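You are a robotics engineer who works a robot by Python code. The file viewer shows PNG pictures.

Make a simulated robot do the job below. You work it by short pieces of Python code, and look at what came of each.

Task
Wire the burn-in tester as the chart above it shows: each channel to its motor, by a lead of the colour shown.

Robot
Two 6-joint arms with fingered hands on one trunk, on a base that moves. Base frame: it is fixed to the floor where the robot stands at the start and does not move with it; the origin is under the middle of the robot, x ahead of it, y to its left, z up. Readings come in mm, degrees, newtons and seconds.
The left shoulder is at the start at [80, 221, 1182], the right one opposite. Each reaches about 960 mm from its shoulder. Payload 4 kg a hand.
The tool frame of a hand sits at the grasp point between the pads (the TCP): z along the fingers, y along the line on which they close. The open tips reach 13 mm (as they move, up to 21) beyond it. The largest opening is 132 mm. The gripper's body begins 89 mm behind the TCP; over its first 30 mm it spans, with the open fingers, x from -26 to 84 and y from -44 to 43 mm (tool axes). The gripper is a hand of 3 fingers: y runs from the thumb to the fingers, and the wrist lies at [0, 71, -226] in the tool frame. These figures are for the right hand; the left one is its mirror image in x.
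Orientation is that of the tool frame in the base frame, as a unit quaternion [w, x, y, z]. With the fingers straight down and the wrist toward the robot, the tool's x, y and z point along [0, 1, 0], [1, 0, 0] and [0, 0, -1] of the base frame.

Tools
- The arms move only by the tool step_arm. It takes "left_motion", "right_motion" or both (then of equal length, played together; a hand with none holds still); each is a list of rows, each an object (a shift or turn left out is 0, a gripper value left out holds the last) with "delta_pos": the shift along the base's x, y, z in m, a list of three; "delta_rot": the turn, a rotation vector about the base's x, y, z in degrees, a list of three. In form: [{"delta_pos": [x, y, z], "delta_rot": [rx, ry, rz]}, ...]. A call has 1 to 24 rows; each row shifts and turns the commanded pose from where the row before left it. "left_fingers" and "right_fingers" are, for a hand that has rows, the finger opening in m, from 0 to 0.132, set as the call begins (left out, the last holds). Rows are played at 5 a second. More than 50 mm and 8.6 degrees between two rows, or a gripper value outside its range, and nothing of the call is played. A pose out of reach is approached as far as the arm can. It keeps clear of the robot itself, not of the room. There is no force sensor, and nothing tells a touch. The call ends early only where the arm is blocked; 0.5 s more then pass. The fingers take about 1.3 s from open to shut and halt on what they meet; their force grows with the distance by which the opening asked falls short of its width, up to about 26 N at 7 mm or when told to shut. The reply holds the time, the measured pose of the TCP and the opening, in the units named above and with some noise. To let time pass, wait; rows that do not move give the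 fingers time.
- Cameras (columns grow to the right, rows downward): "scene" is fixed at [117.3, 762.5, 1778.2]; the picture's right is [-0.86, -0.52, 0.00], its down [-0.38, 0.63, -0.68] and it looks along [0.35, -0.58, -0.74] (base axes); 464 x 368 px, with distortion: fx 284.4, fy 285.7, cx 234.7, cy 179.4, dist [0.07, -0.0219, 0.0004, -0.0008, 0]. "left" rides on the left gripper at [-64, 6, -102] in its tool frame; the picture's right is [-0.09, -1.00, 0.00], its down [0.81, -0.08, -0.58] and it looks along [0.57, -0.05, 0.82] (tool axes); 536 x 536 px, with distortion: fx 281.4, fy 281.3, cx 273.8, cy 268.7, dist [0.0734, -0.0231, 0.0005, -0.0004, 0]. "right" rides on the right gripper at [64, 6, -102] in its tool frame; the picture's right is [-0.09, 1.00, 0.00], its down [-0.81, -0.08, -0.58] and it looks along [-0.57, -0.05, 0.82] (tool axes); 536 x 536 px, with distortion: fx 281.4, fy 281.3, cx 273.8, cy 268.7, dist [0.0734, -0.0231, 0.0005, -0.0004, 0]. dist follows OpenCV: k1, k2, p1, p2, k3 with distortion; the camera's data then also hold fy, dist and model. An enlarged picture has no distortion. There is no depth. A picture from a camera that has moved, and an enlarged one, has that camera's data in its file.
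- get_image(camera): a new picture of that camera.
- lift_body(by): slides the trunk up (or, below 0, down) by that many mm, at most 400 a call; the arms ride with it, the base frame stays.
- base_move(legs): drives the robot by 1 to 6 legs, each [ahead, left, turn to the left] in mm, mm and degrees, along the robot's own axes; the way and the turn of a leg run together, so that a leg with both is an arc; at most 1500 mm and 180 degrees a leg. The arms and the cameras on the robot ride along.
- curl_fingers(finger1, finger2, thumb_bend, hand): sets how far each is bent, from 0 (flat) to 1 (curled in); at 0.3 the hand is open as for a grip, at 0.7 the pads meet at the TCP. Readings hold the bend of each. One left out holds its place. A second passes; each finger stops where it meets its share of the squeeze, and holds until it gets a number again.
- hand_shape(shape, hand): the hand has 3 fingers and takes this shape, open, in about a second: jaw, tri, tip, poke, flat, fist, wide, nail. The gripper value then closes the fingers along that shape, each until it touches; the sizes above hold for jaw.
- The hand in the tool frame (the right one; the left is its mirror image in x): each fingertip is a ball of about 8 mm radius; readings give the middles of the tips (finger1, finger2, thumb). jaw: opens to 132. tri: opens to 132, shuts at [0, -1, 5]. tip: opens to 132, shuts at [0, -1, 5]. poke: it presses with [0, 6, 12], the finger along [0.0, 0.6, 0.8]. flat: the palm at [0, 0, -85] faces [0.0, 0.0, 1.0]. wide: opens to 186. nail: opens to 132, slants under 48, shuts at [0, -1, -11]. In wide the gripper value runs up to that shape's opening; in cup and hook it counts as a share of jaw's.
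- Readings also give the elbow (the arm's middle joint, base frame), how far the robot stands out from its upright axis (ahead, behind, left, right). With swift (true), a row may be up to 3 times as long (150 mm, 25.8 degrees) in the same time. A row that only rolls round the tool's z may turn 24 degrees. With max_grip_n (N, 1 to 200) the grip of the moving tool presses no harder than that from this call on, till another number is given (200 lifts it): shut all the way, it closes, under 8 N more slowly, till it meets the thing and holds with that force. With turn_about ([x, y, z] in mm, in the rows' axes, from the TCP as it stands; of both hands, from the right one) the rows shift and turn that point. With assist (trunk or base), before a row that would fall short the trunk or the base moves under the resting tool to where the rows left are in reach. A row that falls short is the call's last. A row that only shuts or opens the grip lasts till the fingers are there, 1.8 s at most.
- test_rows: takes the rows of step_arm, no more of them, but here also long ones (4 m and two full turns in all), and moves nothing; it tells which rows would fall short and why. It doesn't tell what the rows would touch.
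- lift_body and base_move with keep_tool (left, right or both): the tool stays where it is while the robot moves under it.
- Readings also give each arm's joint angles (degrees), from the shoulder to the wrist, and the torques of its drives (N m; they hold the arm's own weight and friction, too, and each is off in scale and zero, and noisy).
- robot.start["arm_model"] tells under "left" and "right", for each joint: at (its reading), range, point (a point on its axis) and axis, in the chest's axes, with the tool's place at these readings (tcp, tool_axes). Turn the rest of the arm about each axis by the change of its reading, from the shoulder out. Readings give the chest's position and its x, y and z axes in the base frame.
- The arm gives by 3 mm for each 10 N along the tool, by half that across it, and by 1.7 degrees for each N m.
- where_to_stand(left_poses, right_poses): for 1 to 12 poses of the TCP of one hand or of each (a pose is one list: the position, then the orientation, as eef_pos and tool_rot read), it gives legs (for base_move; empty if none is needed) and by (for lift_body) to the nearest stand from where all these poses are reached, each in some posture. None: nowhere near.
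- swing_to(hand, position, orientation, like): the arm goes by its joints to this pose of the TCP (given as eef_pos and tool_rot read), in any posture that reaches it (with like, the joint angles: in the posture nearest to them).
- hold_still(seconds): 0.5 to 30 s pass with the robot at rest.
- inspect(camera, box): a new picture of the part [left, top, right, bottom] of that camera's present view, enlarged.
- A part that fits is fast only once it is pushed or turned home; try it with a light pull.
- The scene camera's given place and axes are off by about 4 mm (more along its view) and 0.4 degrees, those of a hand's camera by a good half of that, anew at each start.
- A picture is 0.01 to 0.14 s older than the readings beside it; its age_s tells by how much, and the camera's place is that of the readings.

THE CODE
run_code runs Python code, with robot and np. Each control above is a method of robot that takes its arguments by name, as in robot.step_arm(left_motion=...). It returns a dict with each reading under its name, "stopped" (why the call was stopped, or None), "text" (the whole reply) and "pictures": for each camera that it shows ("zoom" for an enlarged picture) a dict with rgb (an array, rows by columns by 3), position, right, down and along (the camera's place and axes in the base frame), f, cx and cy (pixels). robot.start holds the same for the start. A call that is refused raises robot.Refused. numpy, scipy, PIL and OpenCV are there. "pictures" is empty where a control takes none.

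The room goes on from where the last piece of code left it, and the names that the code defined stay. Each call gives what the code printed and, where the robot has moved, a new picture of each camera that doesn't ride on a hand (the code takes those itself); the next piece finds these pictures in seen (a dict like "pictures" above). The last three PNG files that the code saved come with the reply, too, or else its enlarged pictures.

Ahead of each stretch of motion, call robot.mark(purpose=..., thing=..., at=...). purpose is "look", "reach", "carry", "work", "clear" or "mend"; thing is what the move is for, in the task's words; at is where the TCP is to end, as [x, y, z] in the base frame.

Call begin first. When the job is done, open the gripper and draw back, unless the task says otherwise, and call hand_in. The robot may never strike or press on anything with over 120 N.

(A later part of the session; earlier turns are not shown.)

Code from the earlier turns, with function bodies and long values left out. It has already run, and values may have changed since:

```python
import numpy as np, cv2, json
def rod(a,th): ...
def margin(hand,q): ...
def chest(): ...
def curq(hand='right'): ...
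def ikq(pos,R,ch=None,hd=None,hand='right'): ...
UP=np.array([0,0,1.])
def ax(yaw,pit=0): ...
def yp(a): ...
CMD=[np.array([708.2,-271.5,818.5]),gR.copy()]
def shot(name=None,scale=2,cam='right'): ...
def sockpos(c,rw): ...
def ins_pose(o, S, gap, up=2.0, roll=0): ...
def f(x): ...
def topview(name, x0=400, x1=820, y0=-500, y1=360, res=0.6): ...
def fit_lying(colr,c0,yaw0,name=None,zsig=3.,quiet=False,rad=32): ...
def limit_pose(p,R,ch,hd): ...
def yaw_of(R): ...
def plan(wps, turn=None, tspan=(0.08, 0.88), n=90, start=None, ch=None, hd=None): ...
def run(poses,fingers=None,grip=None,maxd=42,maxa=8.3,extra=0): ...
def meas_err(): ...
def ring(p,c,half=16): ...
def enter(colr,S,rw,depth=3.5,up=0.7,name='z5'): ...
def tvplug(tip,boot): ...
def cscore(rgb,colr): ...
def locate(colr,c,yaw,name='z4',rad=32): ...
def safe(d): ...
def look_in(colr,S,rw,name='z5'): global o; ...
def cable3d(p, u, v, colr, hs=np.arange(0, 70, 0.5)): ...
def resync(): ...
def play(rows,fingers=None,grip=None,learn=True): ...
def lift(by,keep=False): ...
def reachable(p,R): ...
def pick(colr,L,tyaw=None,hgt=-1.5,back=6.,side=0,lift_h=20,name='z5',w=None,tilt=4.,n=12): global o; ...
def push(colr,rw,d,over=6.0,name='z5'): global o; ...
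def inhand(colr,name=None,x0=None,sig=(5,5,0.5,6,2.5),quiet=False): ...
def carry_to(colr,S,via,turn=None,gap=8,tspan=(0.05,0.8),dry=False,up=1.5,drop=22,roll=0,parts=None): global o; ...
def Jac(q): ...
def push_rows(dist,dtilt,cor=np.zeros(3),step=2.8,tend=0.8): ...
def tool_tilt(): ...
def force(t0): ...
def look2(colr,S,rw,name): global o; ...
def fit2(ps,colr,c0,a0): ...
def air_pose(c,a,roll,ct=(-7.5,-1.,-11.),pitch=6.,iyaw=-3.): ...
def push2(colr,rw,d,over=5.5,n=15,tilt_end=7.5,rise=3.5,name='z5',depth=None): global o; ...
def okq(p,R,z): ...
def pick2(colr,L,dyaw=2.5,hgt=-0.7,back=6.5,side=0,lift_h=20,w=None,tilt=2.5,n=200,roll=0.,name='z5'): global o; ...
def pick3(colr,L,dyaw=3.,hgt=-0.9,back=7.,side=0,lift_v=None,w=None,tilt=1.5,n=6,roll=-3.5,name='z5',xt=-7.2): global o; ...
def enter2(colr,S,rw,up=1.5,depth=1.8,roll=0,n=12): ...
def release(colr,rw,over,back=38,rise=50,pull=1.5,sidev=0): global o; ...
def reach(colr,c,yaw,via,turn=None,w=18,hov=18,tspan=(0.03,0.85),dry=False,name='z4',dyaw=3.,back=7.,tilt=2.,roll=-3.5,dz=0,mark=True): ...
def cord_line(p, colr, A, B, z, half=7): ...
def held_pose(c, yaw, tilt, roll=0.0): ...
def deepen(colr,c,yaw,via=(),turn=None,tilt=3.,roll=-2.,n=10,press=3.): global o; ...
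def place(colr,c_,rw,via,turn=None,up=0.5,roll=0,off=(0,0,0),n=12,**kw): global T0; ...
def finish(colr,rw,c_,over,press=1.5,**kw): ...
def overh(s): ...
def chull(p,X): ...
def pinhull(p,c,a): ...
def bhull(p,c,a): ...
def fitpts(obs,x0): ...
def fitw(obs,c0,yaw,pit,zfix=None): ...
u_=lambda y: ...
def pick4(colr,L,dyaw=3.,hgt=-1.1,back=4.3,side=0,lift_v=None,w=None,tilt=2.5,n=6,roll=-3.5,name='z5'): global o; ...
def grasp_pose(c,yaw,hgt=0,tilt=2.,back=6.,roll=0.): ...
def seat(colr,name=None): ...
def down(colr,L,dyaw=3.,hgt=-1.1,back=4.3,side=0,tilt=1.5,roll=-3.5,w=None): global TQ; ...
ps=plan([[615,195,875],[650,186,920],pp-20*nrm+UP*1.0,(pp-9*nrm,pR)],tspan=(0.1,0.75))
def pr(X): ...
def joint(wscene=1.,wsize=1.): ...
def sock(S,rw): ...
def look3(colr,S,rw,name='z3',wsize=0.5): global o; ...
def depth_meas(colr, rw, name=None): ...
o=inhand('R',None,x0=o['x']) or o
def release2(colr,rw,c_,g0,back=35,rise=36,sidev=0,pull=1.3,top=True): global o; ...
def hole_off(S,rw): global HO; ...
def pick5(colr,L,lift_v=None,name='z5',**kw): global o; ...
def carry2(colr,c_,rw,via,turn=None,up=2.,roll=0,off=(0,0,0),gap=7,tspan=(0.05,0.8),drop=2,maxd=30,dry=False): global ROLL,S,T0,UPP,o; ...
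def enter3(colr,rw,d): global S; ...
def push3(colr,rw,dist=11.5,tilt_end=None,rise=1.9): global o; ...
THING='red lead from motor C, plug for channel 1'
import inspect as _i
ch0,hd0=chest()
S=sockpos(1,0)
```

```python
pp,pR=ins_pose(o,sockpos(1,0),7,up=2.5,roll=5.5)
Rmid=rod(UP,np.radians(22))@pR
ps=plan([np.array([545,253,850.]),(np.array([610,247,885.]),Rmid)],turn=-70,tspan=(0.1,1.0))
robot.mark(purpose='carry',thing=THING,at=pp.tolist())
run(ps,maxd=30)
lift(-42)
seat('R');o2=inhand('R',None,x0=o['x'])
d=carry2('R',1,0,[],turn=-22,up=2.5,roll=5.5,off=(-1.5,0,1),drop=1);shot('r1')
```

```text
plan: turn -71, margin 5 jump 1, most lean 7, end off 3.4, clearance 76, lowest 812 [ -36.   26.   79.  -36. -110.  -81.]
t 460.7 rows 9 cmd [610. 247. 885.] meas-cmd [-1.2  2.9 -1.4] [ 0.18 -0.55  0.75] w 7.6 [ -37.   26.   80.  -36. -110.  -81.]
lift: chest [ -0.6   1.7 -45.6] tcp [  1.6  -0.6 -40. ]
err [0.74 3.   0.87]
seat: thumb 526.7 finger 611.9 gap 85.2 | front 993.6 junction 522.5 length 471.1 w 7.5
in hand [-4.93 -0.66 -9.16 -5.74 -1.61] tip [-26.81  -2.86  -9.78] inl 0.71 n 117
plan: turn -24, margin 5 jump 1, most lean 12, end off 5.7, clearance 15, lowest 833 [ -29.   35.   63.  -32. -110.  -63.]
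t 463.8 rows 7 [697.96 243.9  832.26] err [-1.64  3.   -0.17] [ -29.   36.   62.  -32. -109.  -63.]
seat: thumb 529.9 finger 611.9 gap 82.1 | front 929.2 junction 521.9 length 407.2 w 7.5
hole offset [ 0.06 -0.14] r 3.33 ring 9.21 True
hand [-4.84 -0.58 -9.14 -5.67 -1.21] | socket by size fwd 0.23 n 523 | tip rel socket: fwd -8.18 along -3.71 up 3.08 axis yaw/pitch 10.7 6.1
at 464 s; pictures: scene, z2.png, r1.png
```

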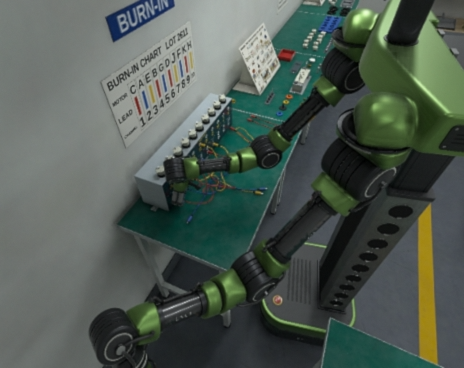

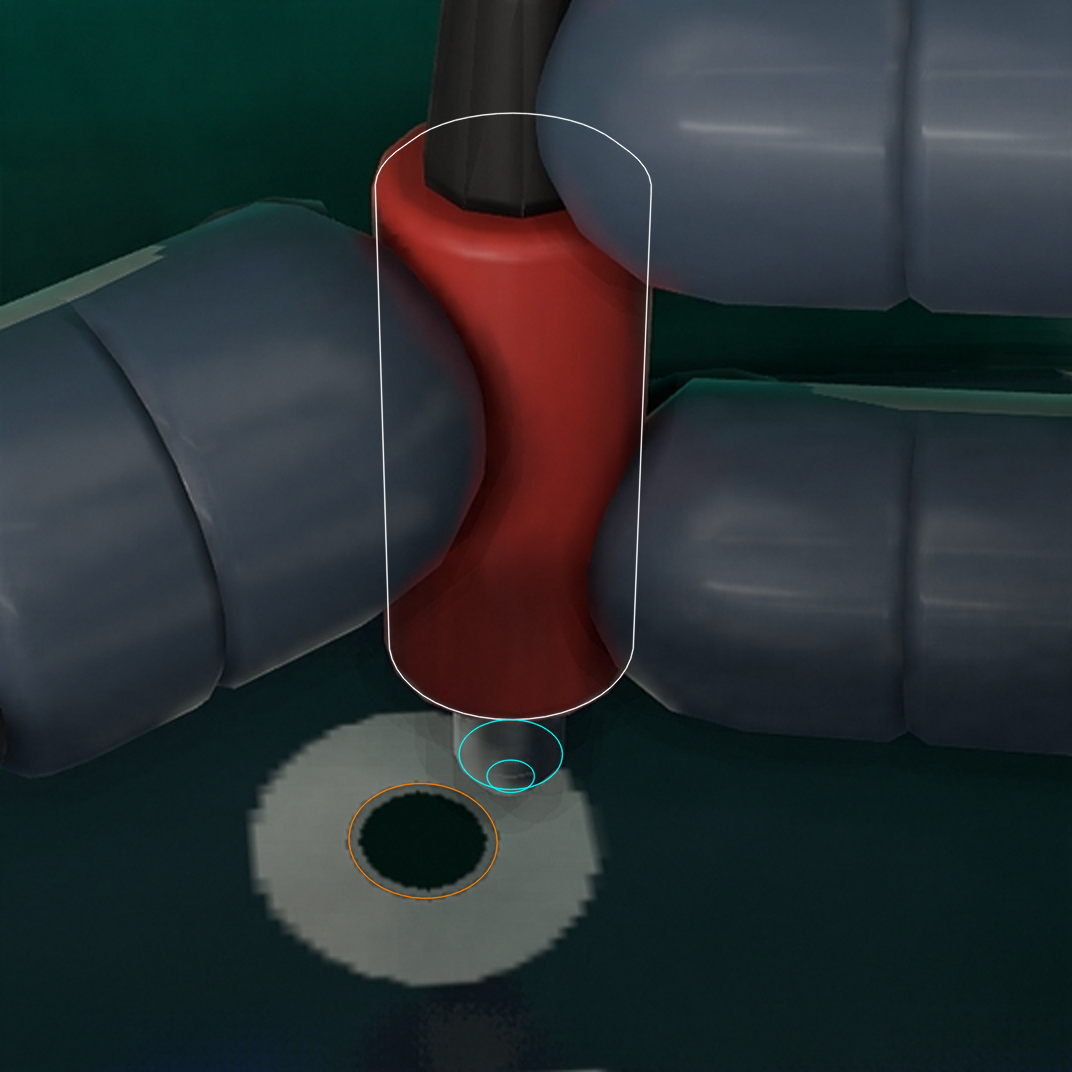

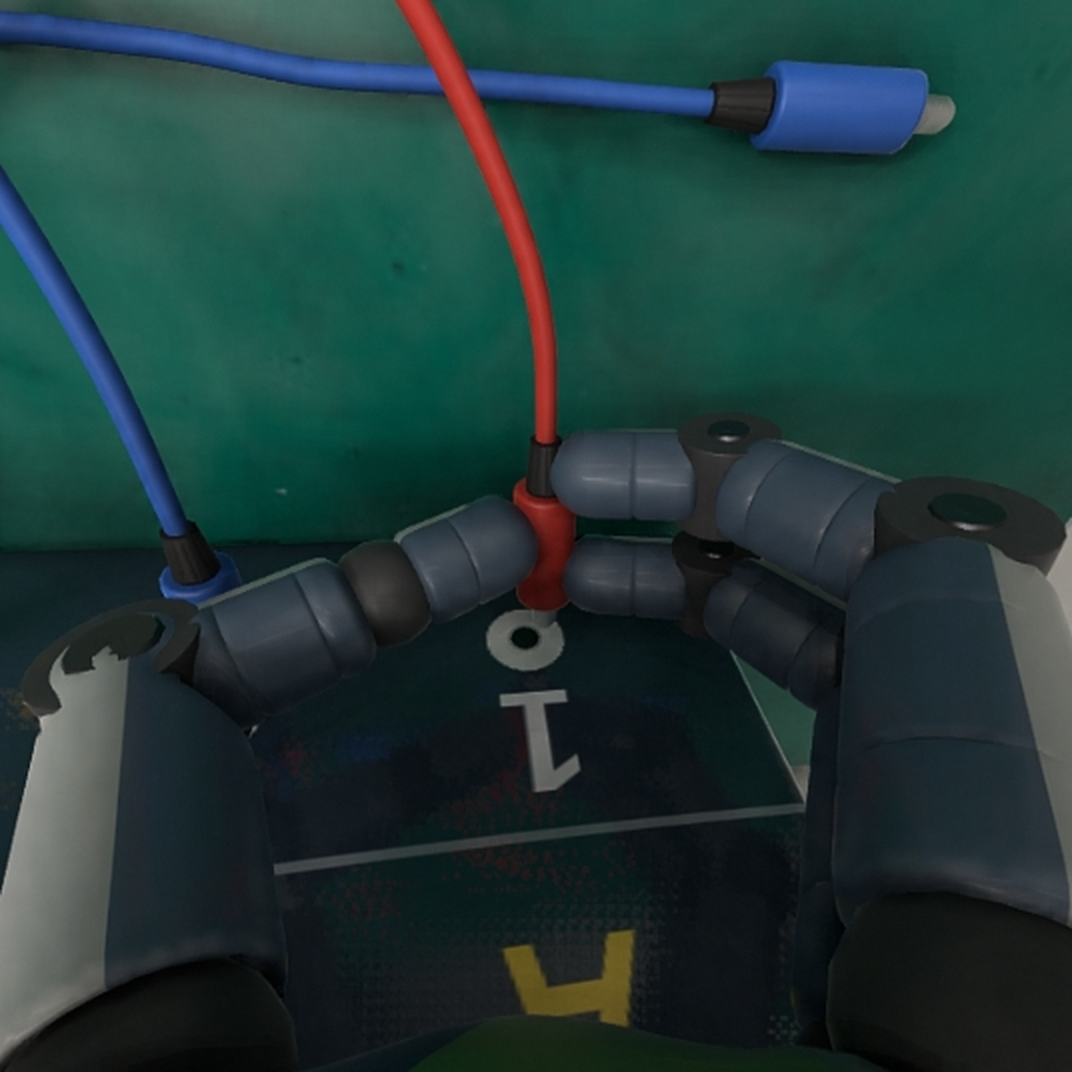

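```python
print(chest(),curq())
for gap in (2,0,-3,-8,-13):
    pp,pR=ins_pose(o,S,gap,up=2.5,roll=5.5);q=ikq(pp,pR);print(gap,q.round(1),round(margin('right',q),1))
print(S-sockpos(1,0))
```

```text
(array([ 121.4,    5. , 1334. ]), 20.5) [ -29.    36.3   61.8  -32.1 -108.8  -63.4]
2 [ -27.8   41.8   51.1  -31.  -110.5  -61.1] 4.5
0 [ -27.7   42.2   50.5  -31.  -110.2  -61. ] 4.8
-3 [ -27.5   42.8   49.4  -30.9 -109.7  -60.9] 5.3
-8 [ -27.2   43.7   47.7  -30.8 -108.8  -60.7] 6.2
-13 [ -26.9   44.8   45.8  -30.8 -108.   -60.5] 7.0
[-0.88 -2.99 -0.45]
at 464 s; pictures: none, as the robot has not moved
```

```python
s=enter3('R',0,d)
```

```text
hand [-4.77 -0.57 -9.12 -5.83 -1.19] | socket by size fwd -0.31 n 445 | tip rel socket: fwd -1.91 along 1.02 up 0.72 axis yaw/pitch 7.4 2.5
seat: thumb 534.1 finger 611.9 gap 77.8 | front 928.0 junction 515.8 length 412.3 w 7.0
force fwd 8.7 along -5.1 up -1.1, moment about left 1.56
at 466 s; pictures: scene, z3.png, z4.png
```

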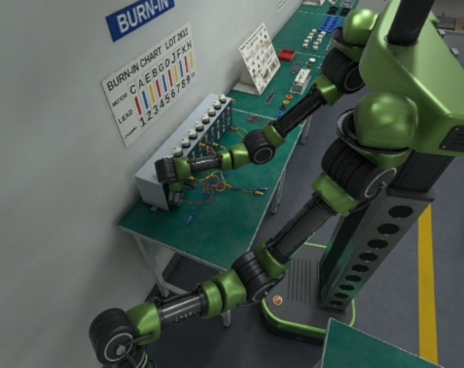

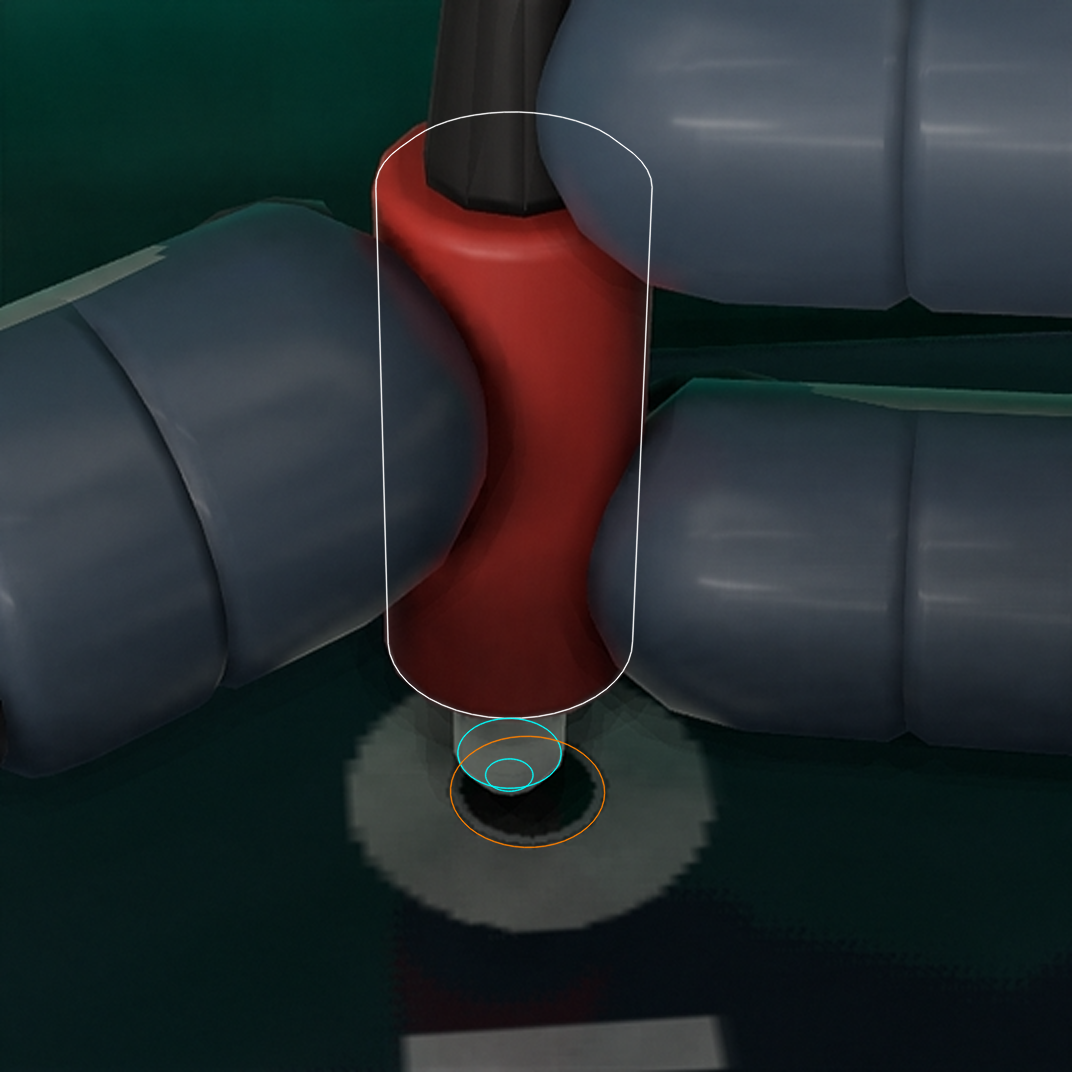

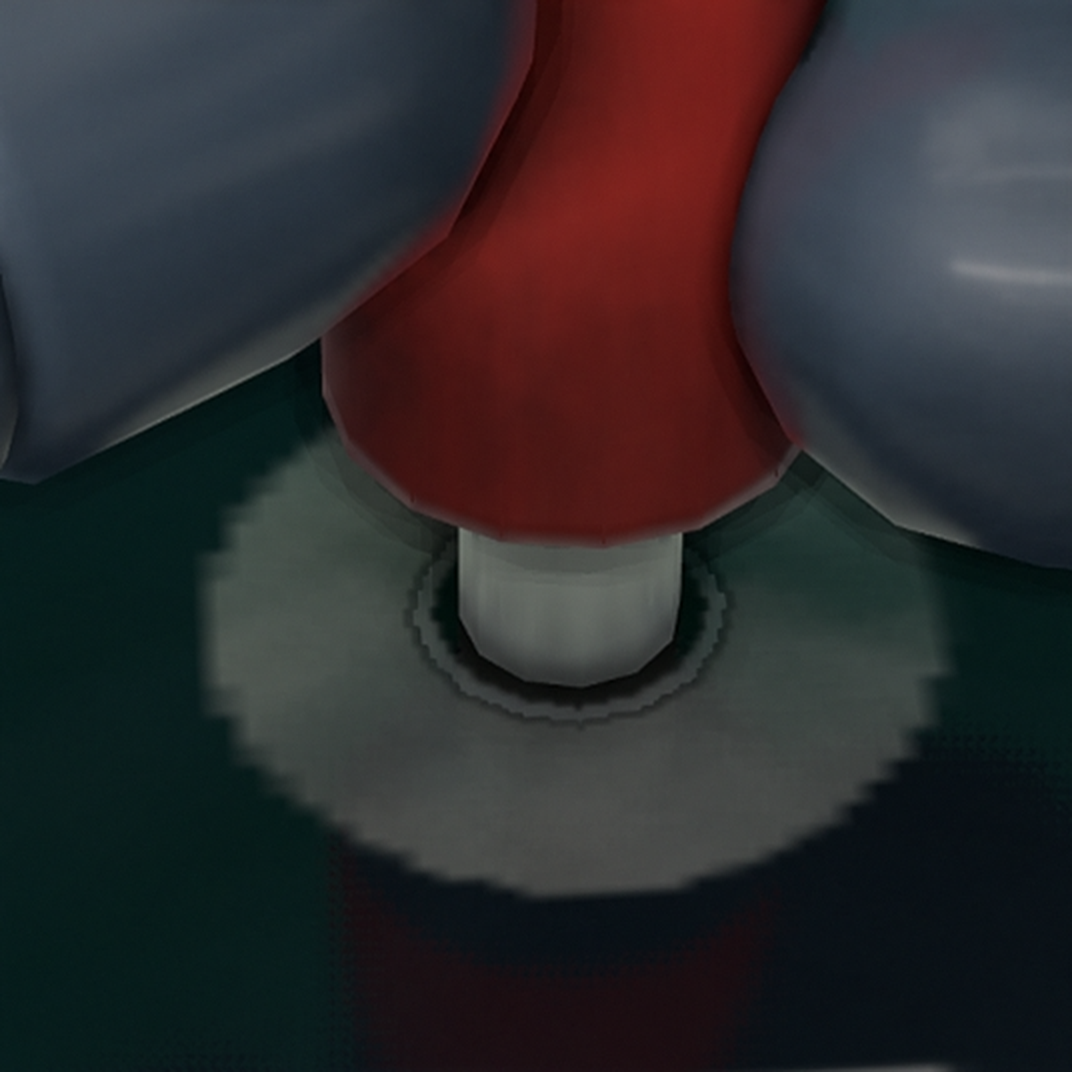

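```python
print(tool_tilt());g=push3('R',0)
```

```text
1.276545390955887
lag 3.9
force fwd 14.6 along -2.6 up 2.5, moment about left 0.95
seat: thumb 544.5 finger 602.9 gap 58.5 | front 892.3 junction 511.7 length 380.6 w 7.0
in hand [-3.1  -0.26 -8.85 -5.29  4.43] tip [-24.94  -2.28  -7.15] inl 0.56 n 92
gap 0.85 (edge -0.90, contrast 4.44)
at 467 s; pictures: scene, z5.png
```

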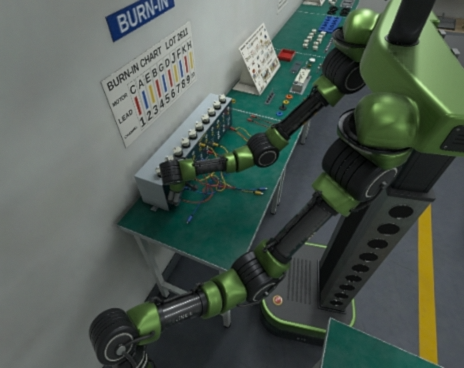

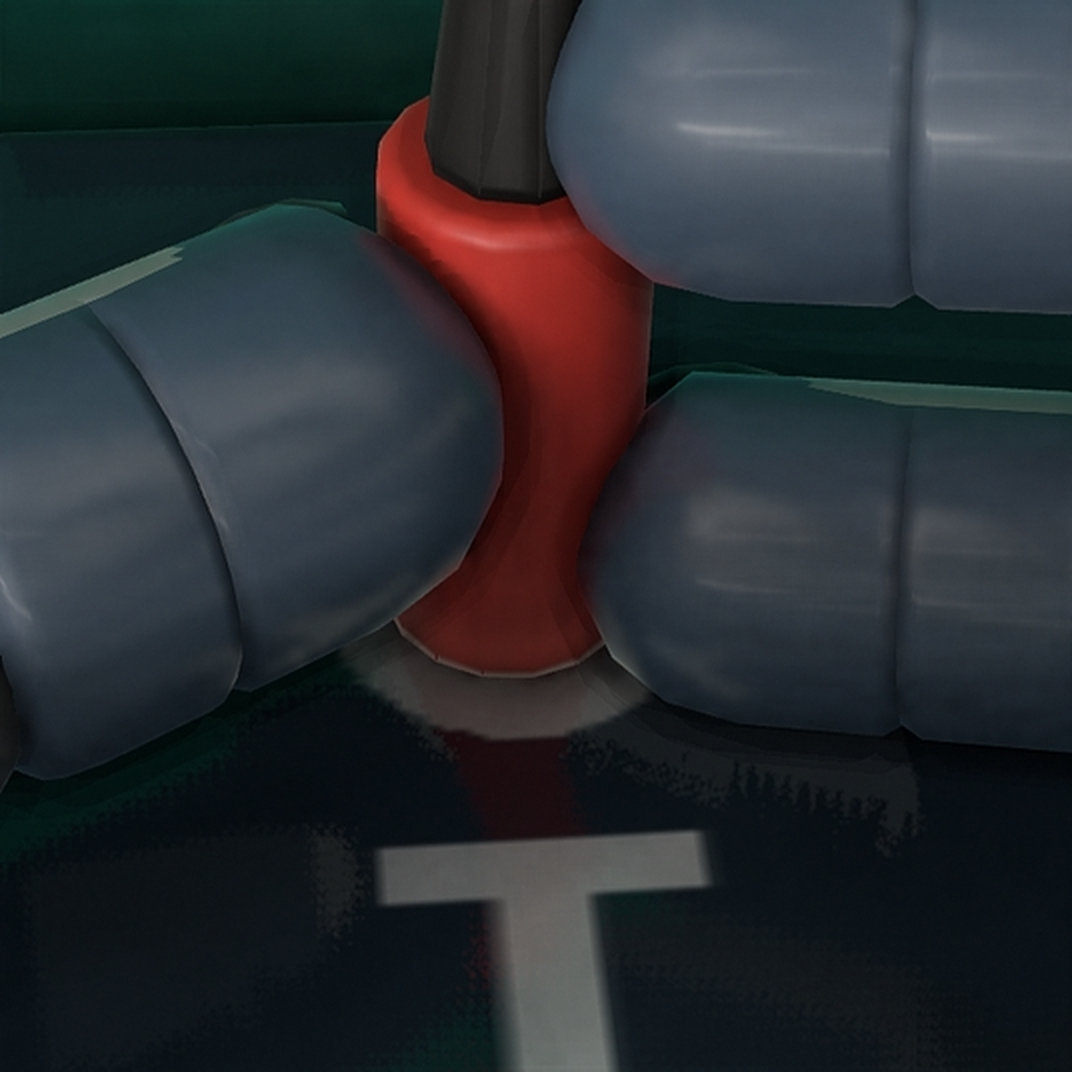

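```python
release2('R',0,1,g,back=60,rise=28,sidev=-15);shot('r1')
```

```text
force fwd -3.6 along 1.7 up 4.2, moment about left -0.75
gap 0.65 (edge -0.40, contrast 4.29)
t 470.7 cmd [653.33 251.47 860.33] meas-cmd [ 0.17  3.33 -0.03] [-0.26 -0.59  0.6 ] w 20.7
at 471 s; pictures: scene, z5.png, top.png, r1.png
```

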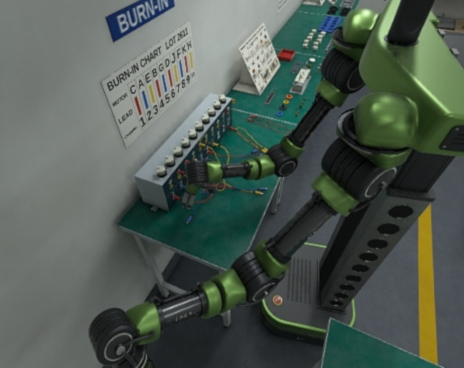

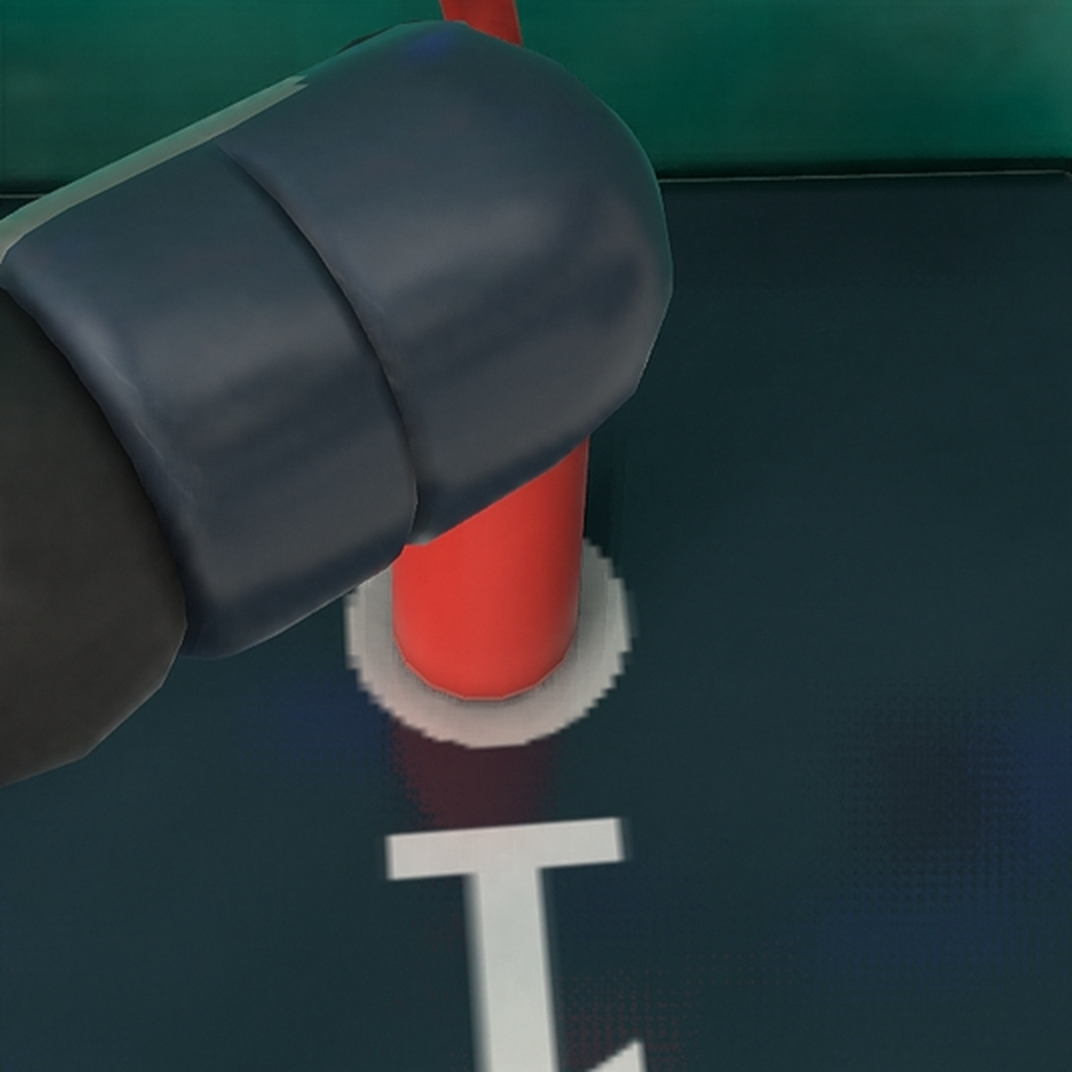

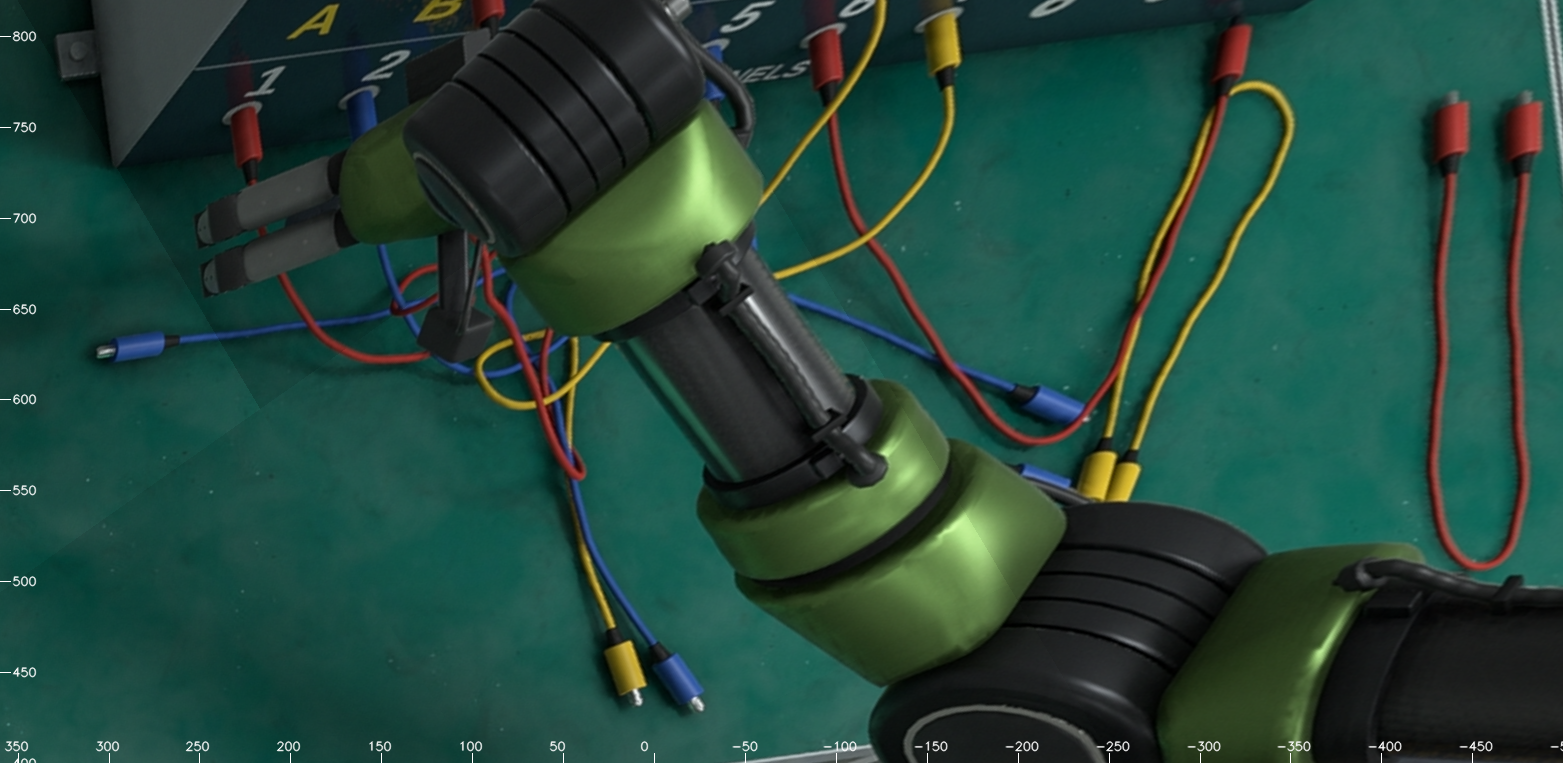

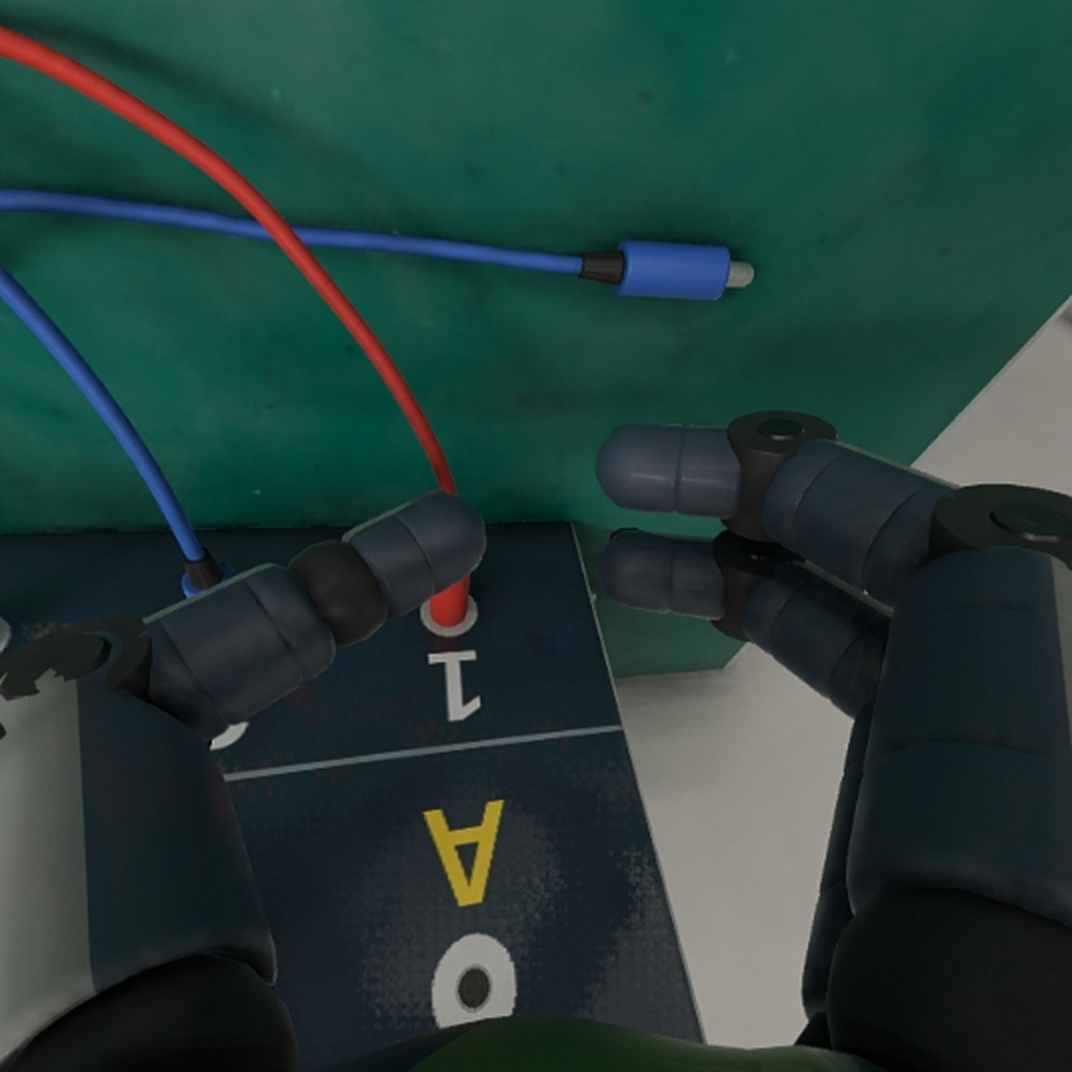

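```python
THING='blue lead from channel 2, plug for motor A'
c,yaw=tvplug((97,353),(178,340));print(c,yaw)
L=fit_lying('B',[c[0],c[1],805.5-meas_err()[2]],yaw,'z4',zsig=0.25,rad=32)
ch0,hd0=chest()
gp,gR=grasp_pose(L['c'],L['yaw']+3,-1.1,2,4,roll=-3.5)
print([okq(gp,gR,z) for z in range(1300,1440,20)])
for roll in (5.5,7,9):
  for gap in (25,2,-14):
    pp,pR=ins_pose(dict(at=ax(180)*0+np.array([-0.995,-0.1,0]),tipt=np.array([-26.,-2.8,-9.])),sockpos(1,1),gap,up=2.,roll=roll);print(roll,gap,[okq(pp,pR,z) for z in range(1420,1520,15)])
```

```text
[629.35 284.87 805.5 ] 99.11786275379578
lying [624.32 285.42 805.74] yaw 98.4 dr 0.05 inl 0.85 n 274 in tool [31.87 33.7  53.13]
[' 83/ -73 ', ' 80/ -70 ', ' 77/ -68 ', ' 74/ -65 ', ' 71/ -62 ', ' 67/ -59 ', ' 62/ -56 ']
5.5 25 [' 59/-114!', ' 56/-112!', ' 53/-110 ', ' 50/-108 ', ' 47/-105 ', ' 43/-102 ', ' 38/ -99!']
5.5 2 [' 52/-111!', ' 49/-109 ', ' 46/-106 ', ' 42/-104 ', ' 37/-101!', ' 32/ -97!', ' 23/ -92!']
5.5 -14 [' 46/-108 ', ' 43/-106 ', ' 39/-103 ', ' 34/-100!', ' 28/ -96!', '   --   ', '   --   ']
7 25 [' 60/-114!', ' 58/-112!', ' 55/-110 ', ' 52/-107 ', ' 49/-105 ', ' 45/-102 ', ' 41/ -99 ']
7 2 [' 54/-111 ', ' 51/-109 ', ' 48/-106 ', ' 44/-104 ', ' 40/-101 ', ' 35/ -98!', ' 28/ -93!']
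7 -14 [' 48/-108 ', ' 45/-106 ', ' 42/-103 ', ' 37/-100!', ' 32/ -97!', ' 24/ -92!', '   --   ']
9 25 [' 62/-114!', ' 60/-112!', ' 57/-109 ', ' 55/-107 ', ' 51/-105 ', ' 48/-102 ', ' 44/ -99 ']
9 2 [' 56/-111 ', ' 53/-108 ', ' 50/-106 ', ' 47/-103 ', ' 43/-101 ', ' 39/ -98 ', ' 33/ -94!']
9 -14 [' 51/-108 ', ' 48/-106 ', ' 45/-103 ', ' 41/-100 ', ' 36/ -97!', ' 30/ -93!', ' 20/ -88!']
at 471 s; pictures: z4.png
```

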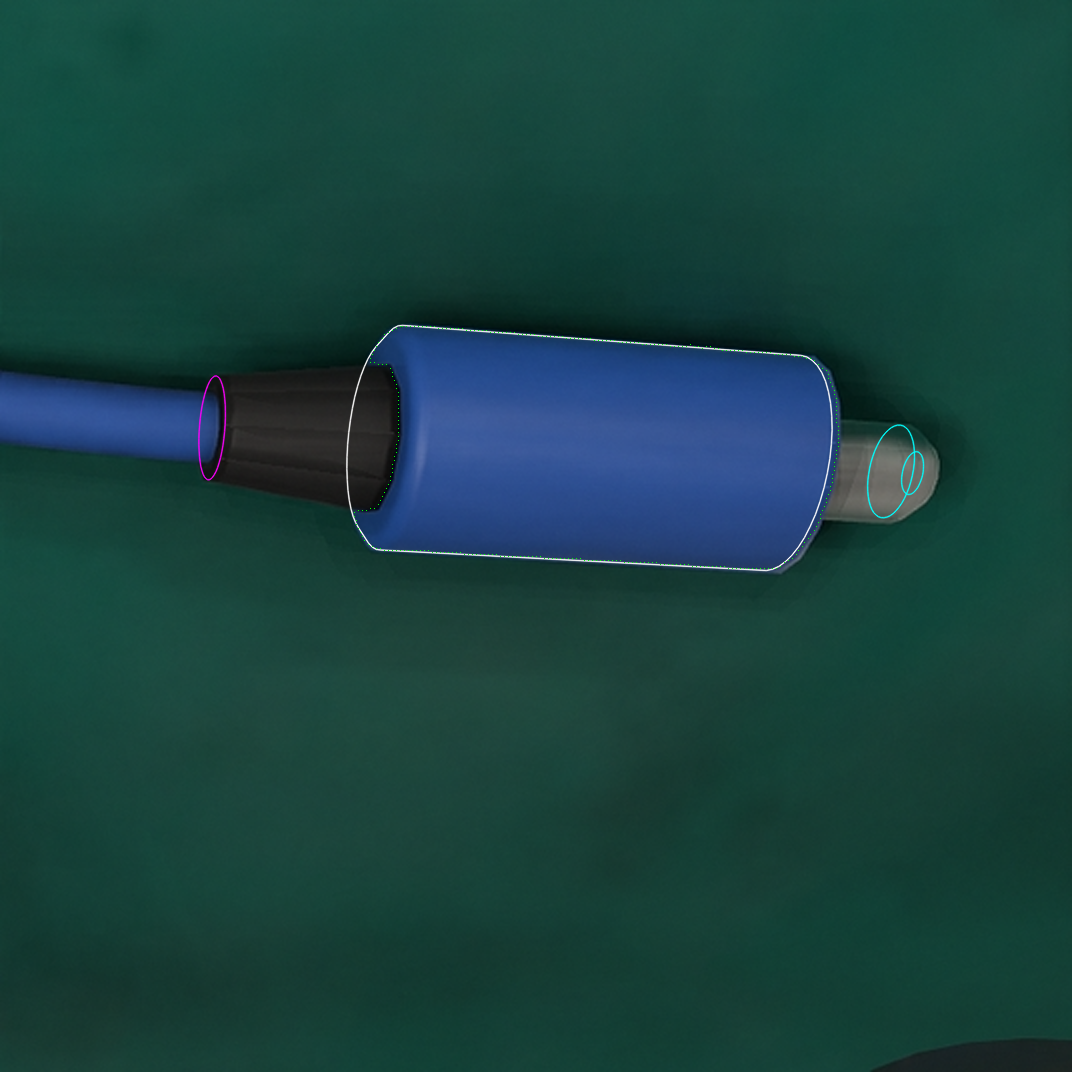

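```python
c=L['c'].copy();c[2]=805.5
L=reach('B',c,L['yaw'],[],turn=88,dyaw=3.,tilt=2.,back=4.,tspan=(0.0,0.9));shot('r1')
```

```text
plan: turn 82, margin 5 jump 1, most lean 20, end off 0.0, clearance 31, lowest 817 [ -37.   21.   81.  -31.  -71. -131.]
t 473.5 rows 11 cmd [625.26 281.82 815.2 ] meas-cmd [0.14 1.88 0.6 ] [0.23 0.05 0.7 ] w 17.9 [ -37.   21.   82.  -30.  -71. -132.]
lying [626.16 286.68 805.11] yaw 98.4 dr 0.07 inl 0.84 n 224 in tool [-4.23 -1.23 10.34]
[1.   2.41 0.41]
at 473 s; pictures: scene, z4.png, r1.png
```

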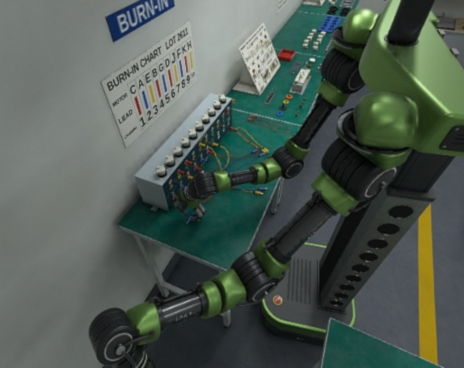

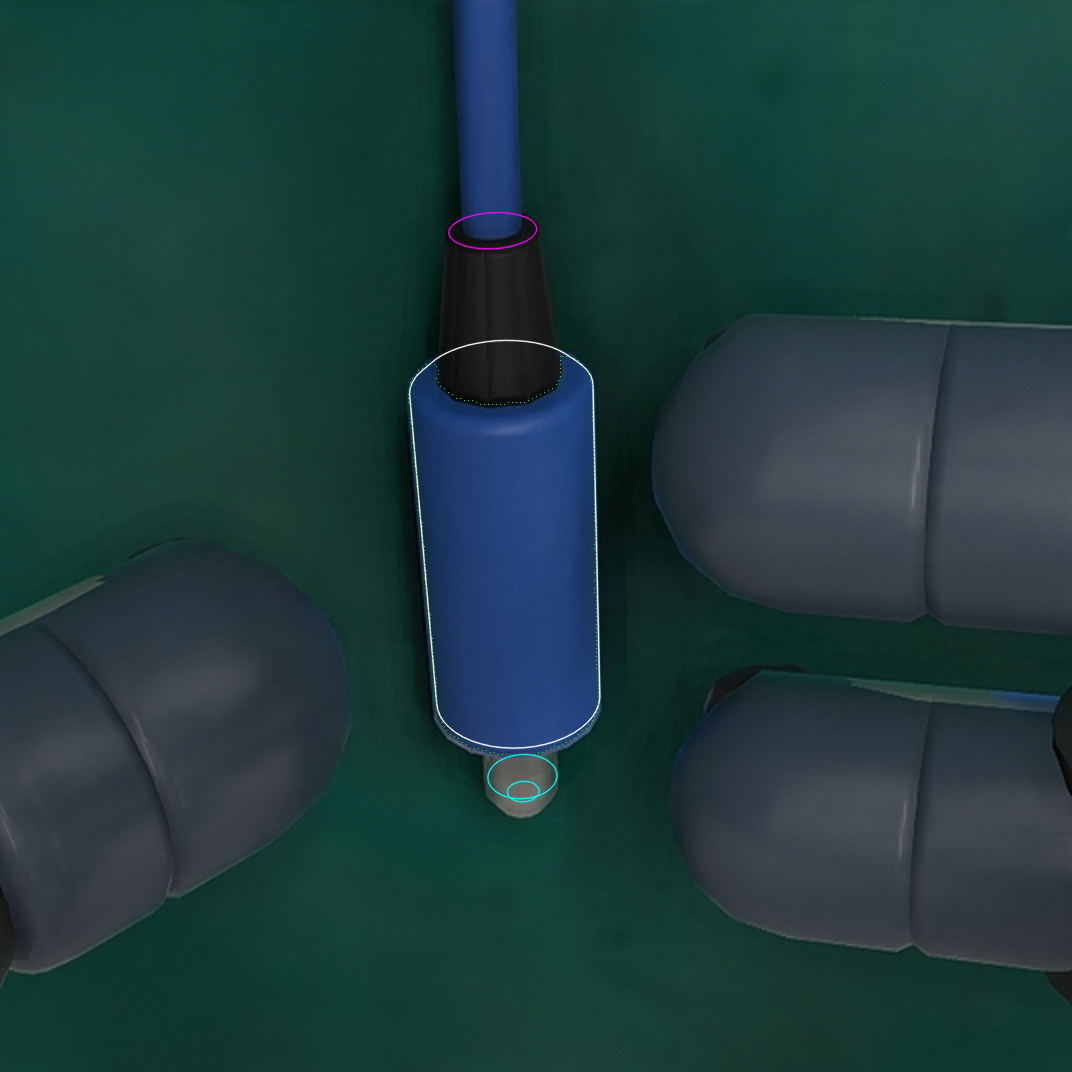

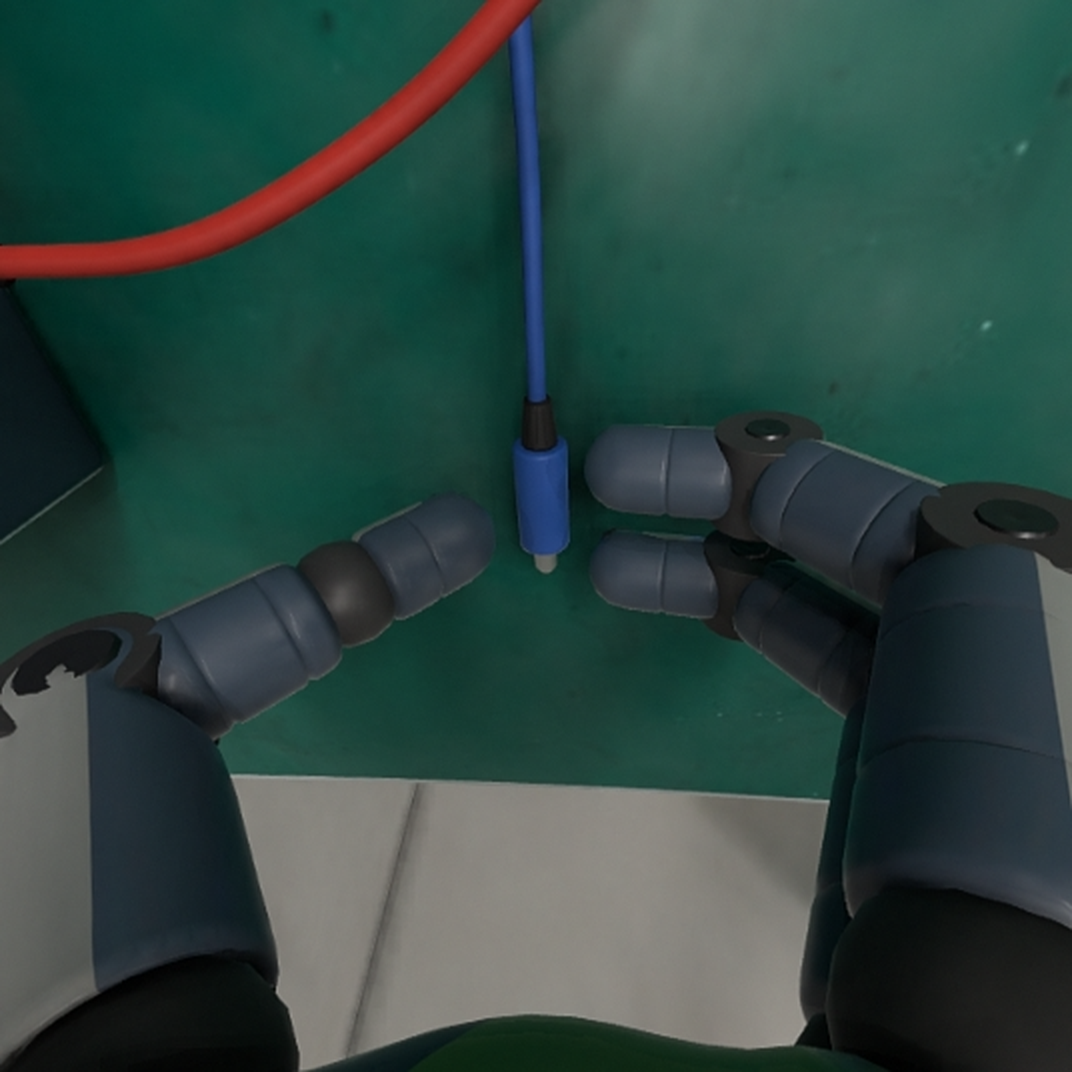

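```python
pick5('B',L,back=4.0,tilt=2.,lift_v=None)
```

```text
shift [ 0.6 -0.9  0. ] err [-0.09  2.2   0.17]
down: z 798.5 [-0.5   3.55  2.42]
force fwd 7.0 along -3.2 up -6.4, moment about left 1.12
t 475.8 w 7.1 [[12.0, 10.7, -11.6], [-11.8, 9.7, -10.6], [-0.4, -11.7, -14.1]] meas-cmd [-0.73  2.66  1.6 ]
seat: thumb 496.7 finger 609.2 gap 112.5 | front 914.1 junction 511.8 length 402.3 w 7.1
seat: thumb 528.2 finger 613.7 gap 85.6 | front 922.4 junction 512.2 length 410.1 w 6.5
in hand [-4.18 -0.52 -9.18 -6.58 -0.1 ] tip [-26.04  -3.04  -9.22] inl 0.68 n 113
at 477 s; pictures: scene, z3.png, z5.png
```

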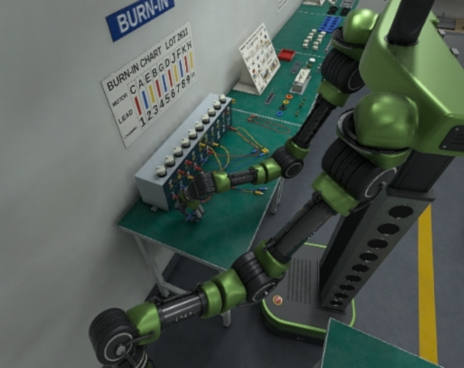

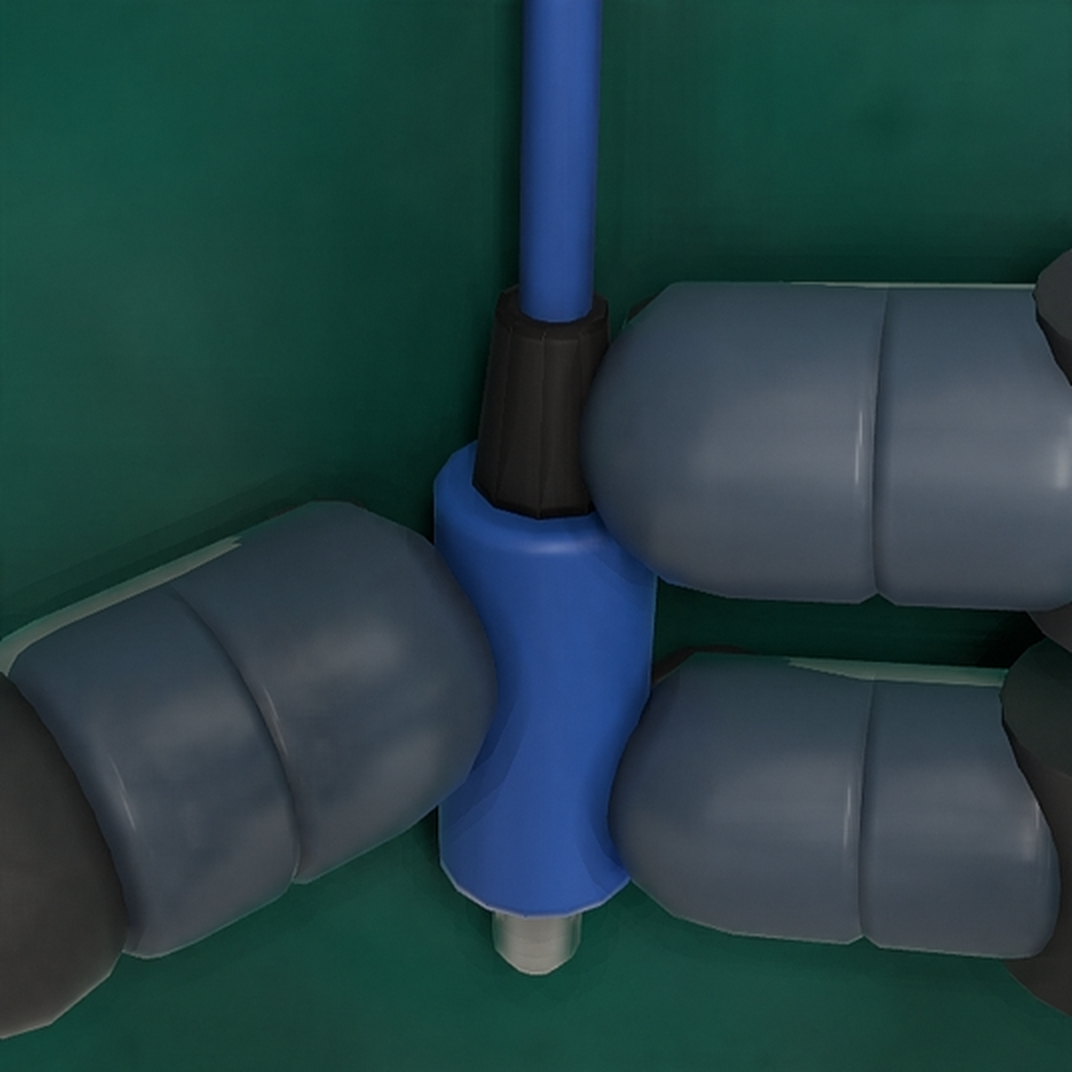

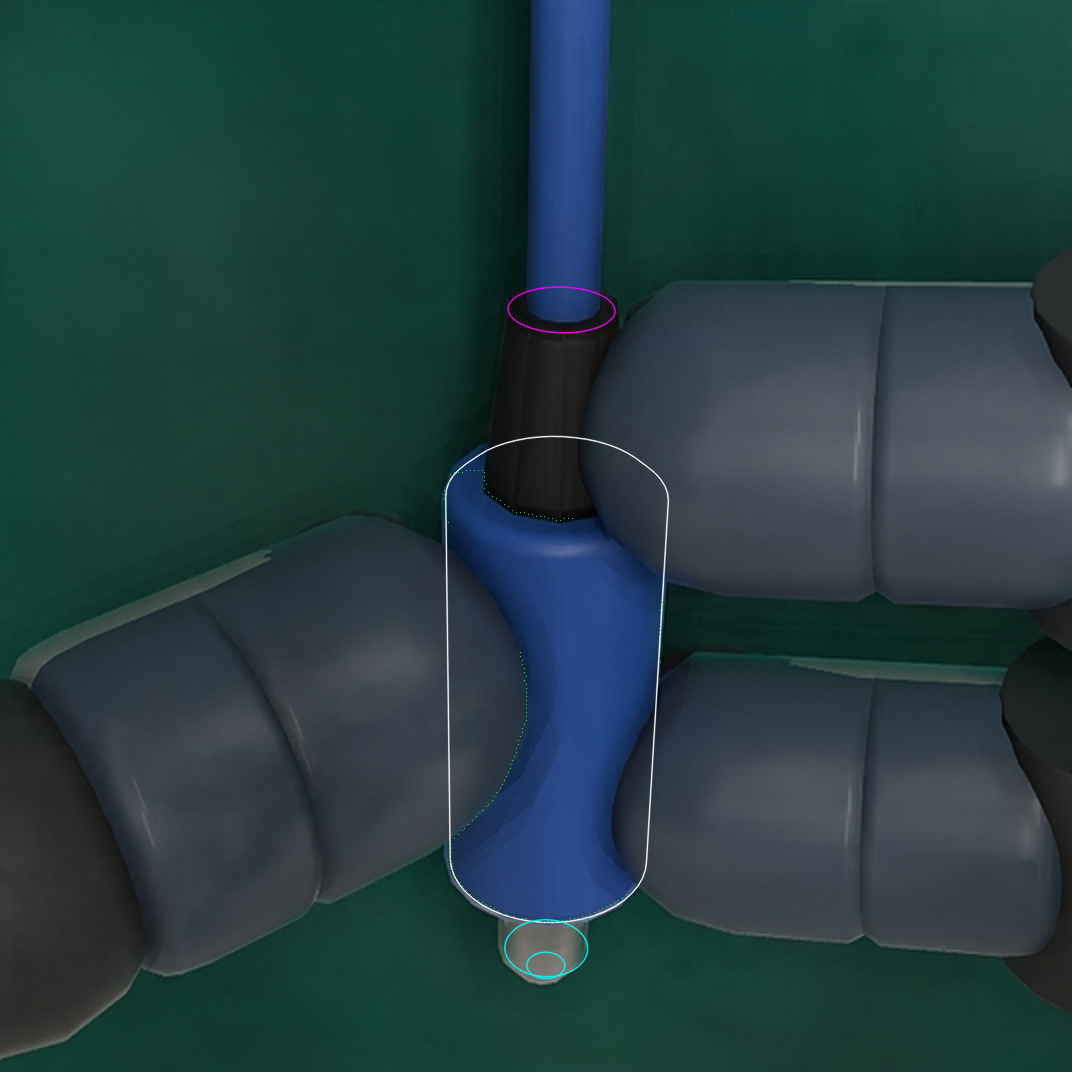

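```python
robot.mark(purpose='carry',thing=THING,at=ins_pose(o,sockpos(1,1),7,roll=6)[0].tolist())
lift(112);seat('B');o2=inhand('B',None,x0=o['x']);assert o2['inl']>0.45
d=carry2('B',1,1,[np.array([640,258,926.])],turn=-88,up=2.,roll=6,off=(-1.2,2,0),drop=0,tspan=(0.0,0.85));shot('r1')
```

```text
lift: chest [ -0.7   1.8 110.9] tcp [ -0.4   3.  111.7]
err [-0.6   3.01  0.26]
seat: thumb 531.0 finger 615.0 gap 84.0 | front 924.6 junction 508.4 length 416.2 w 6.4
in hand [-4.27 -0.47 -9.13 -6.28 -1.53] tip [-26.13  -2.87  -9.72] inl 0.67 n 114
plan: turn -87, margin 5 jump 1, most lean 8, end off 0.0, clearance 14, lowest 924 [ -29.   39.   54.  -31. -109.  -60.]
t 481.9 rows 14 [699.54 242.23 926.37] err [0.76 1.09 0.22] [ -28.   40.   53.  -31. -108.  -61.]
seat: thumb 538.6 finger 614.3 gap 75.7 | front 920.6 junction 505.8 length 414.8 w 6.2
hole offset [ 0.06 -0.48] r 3.40 ring 9.39 True
hand [-4.02 -0.49 -9.17 -6.47 -1.31] | socket by size fwd -0.72 n 560 | tip rel socket: fwd -6.47 along 1.53 up 1.53 axis yaw/pitch 7.6 3.2
at 482 s; pictures: scene, z2.png, r1.png
```

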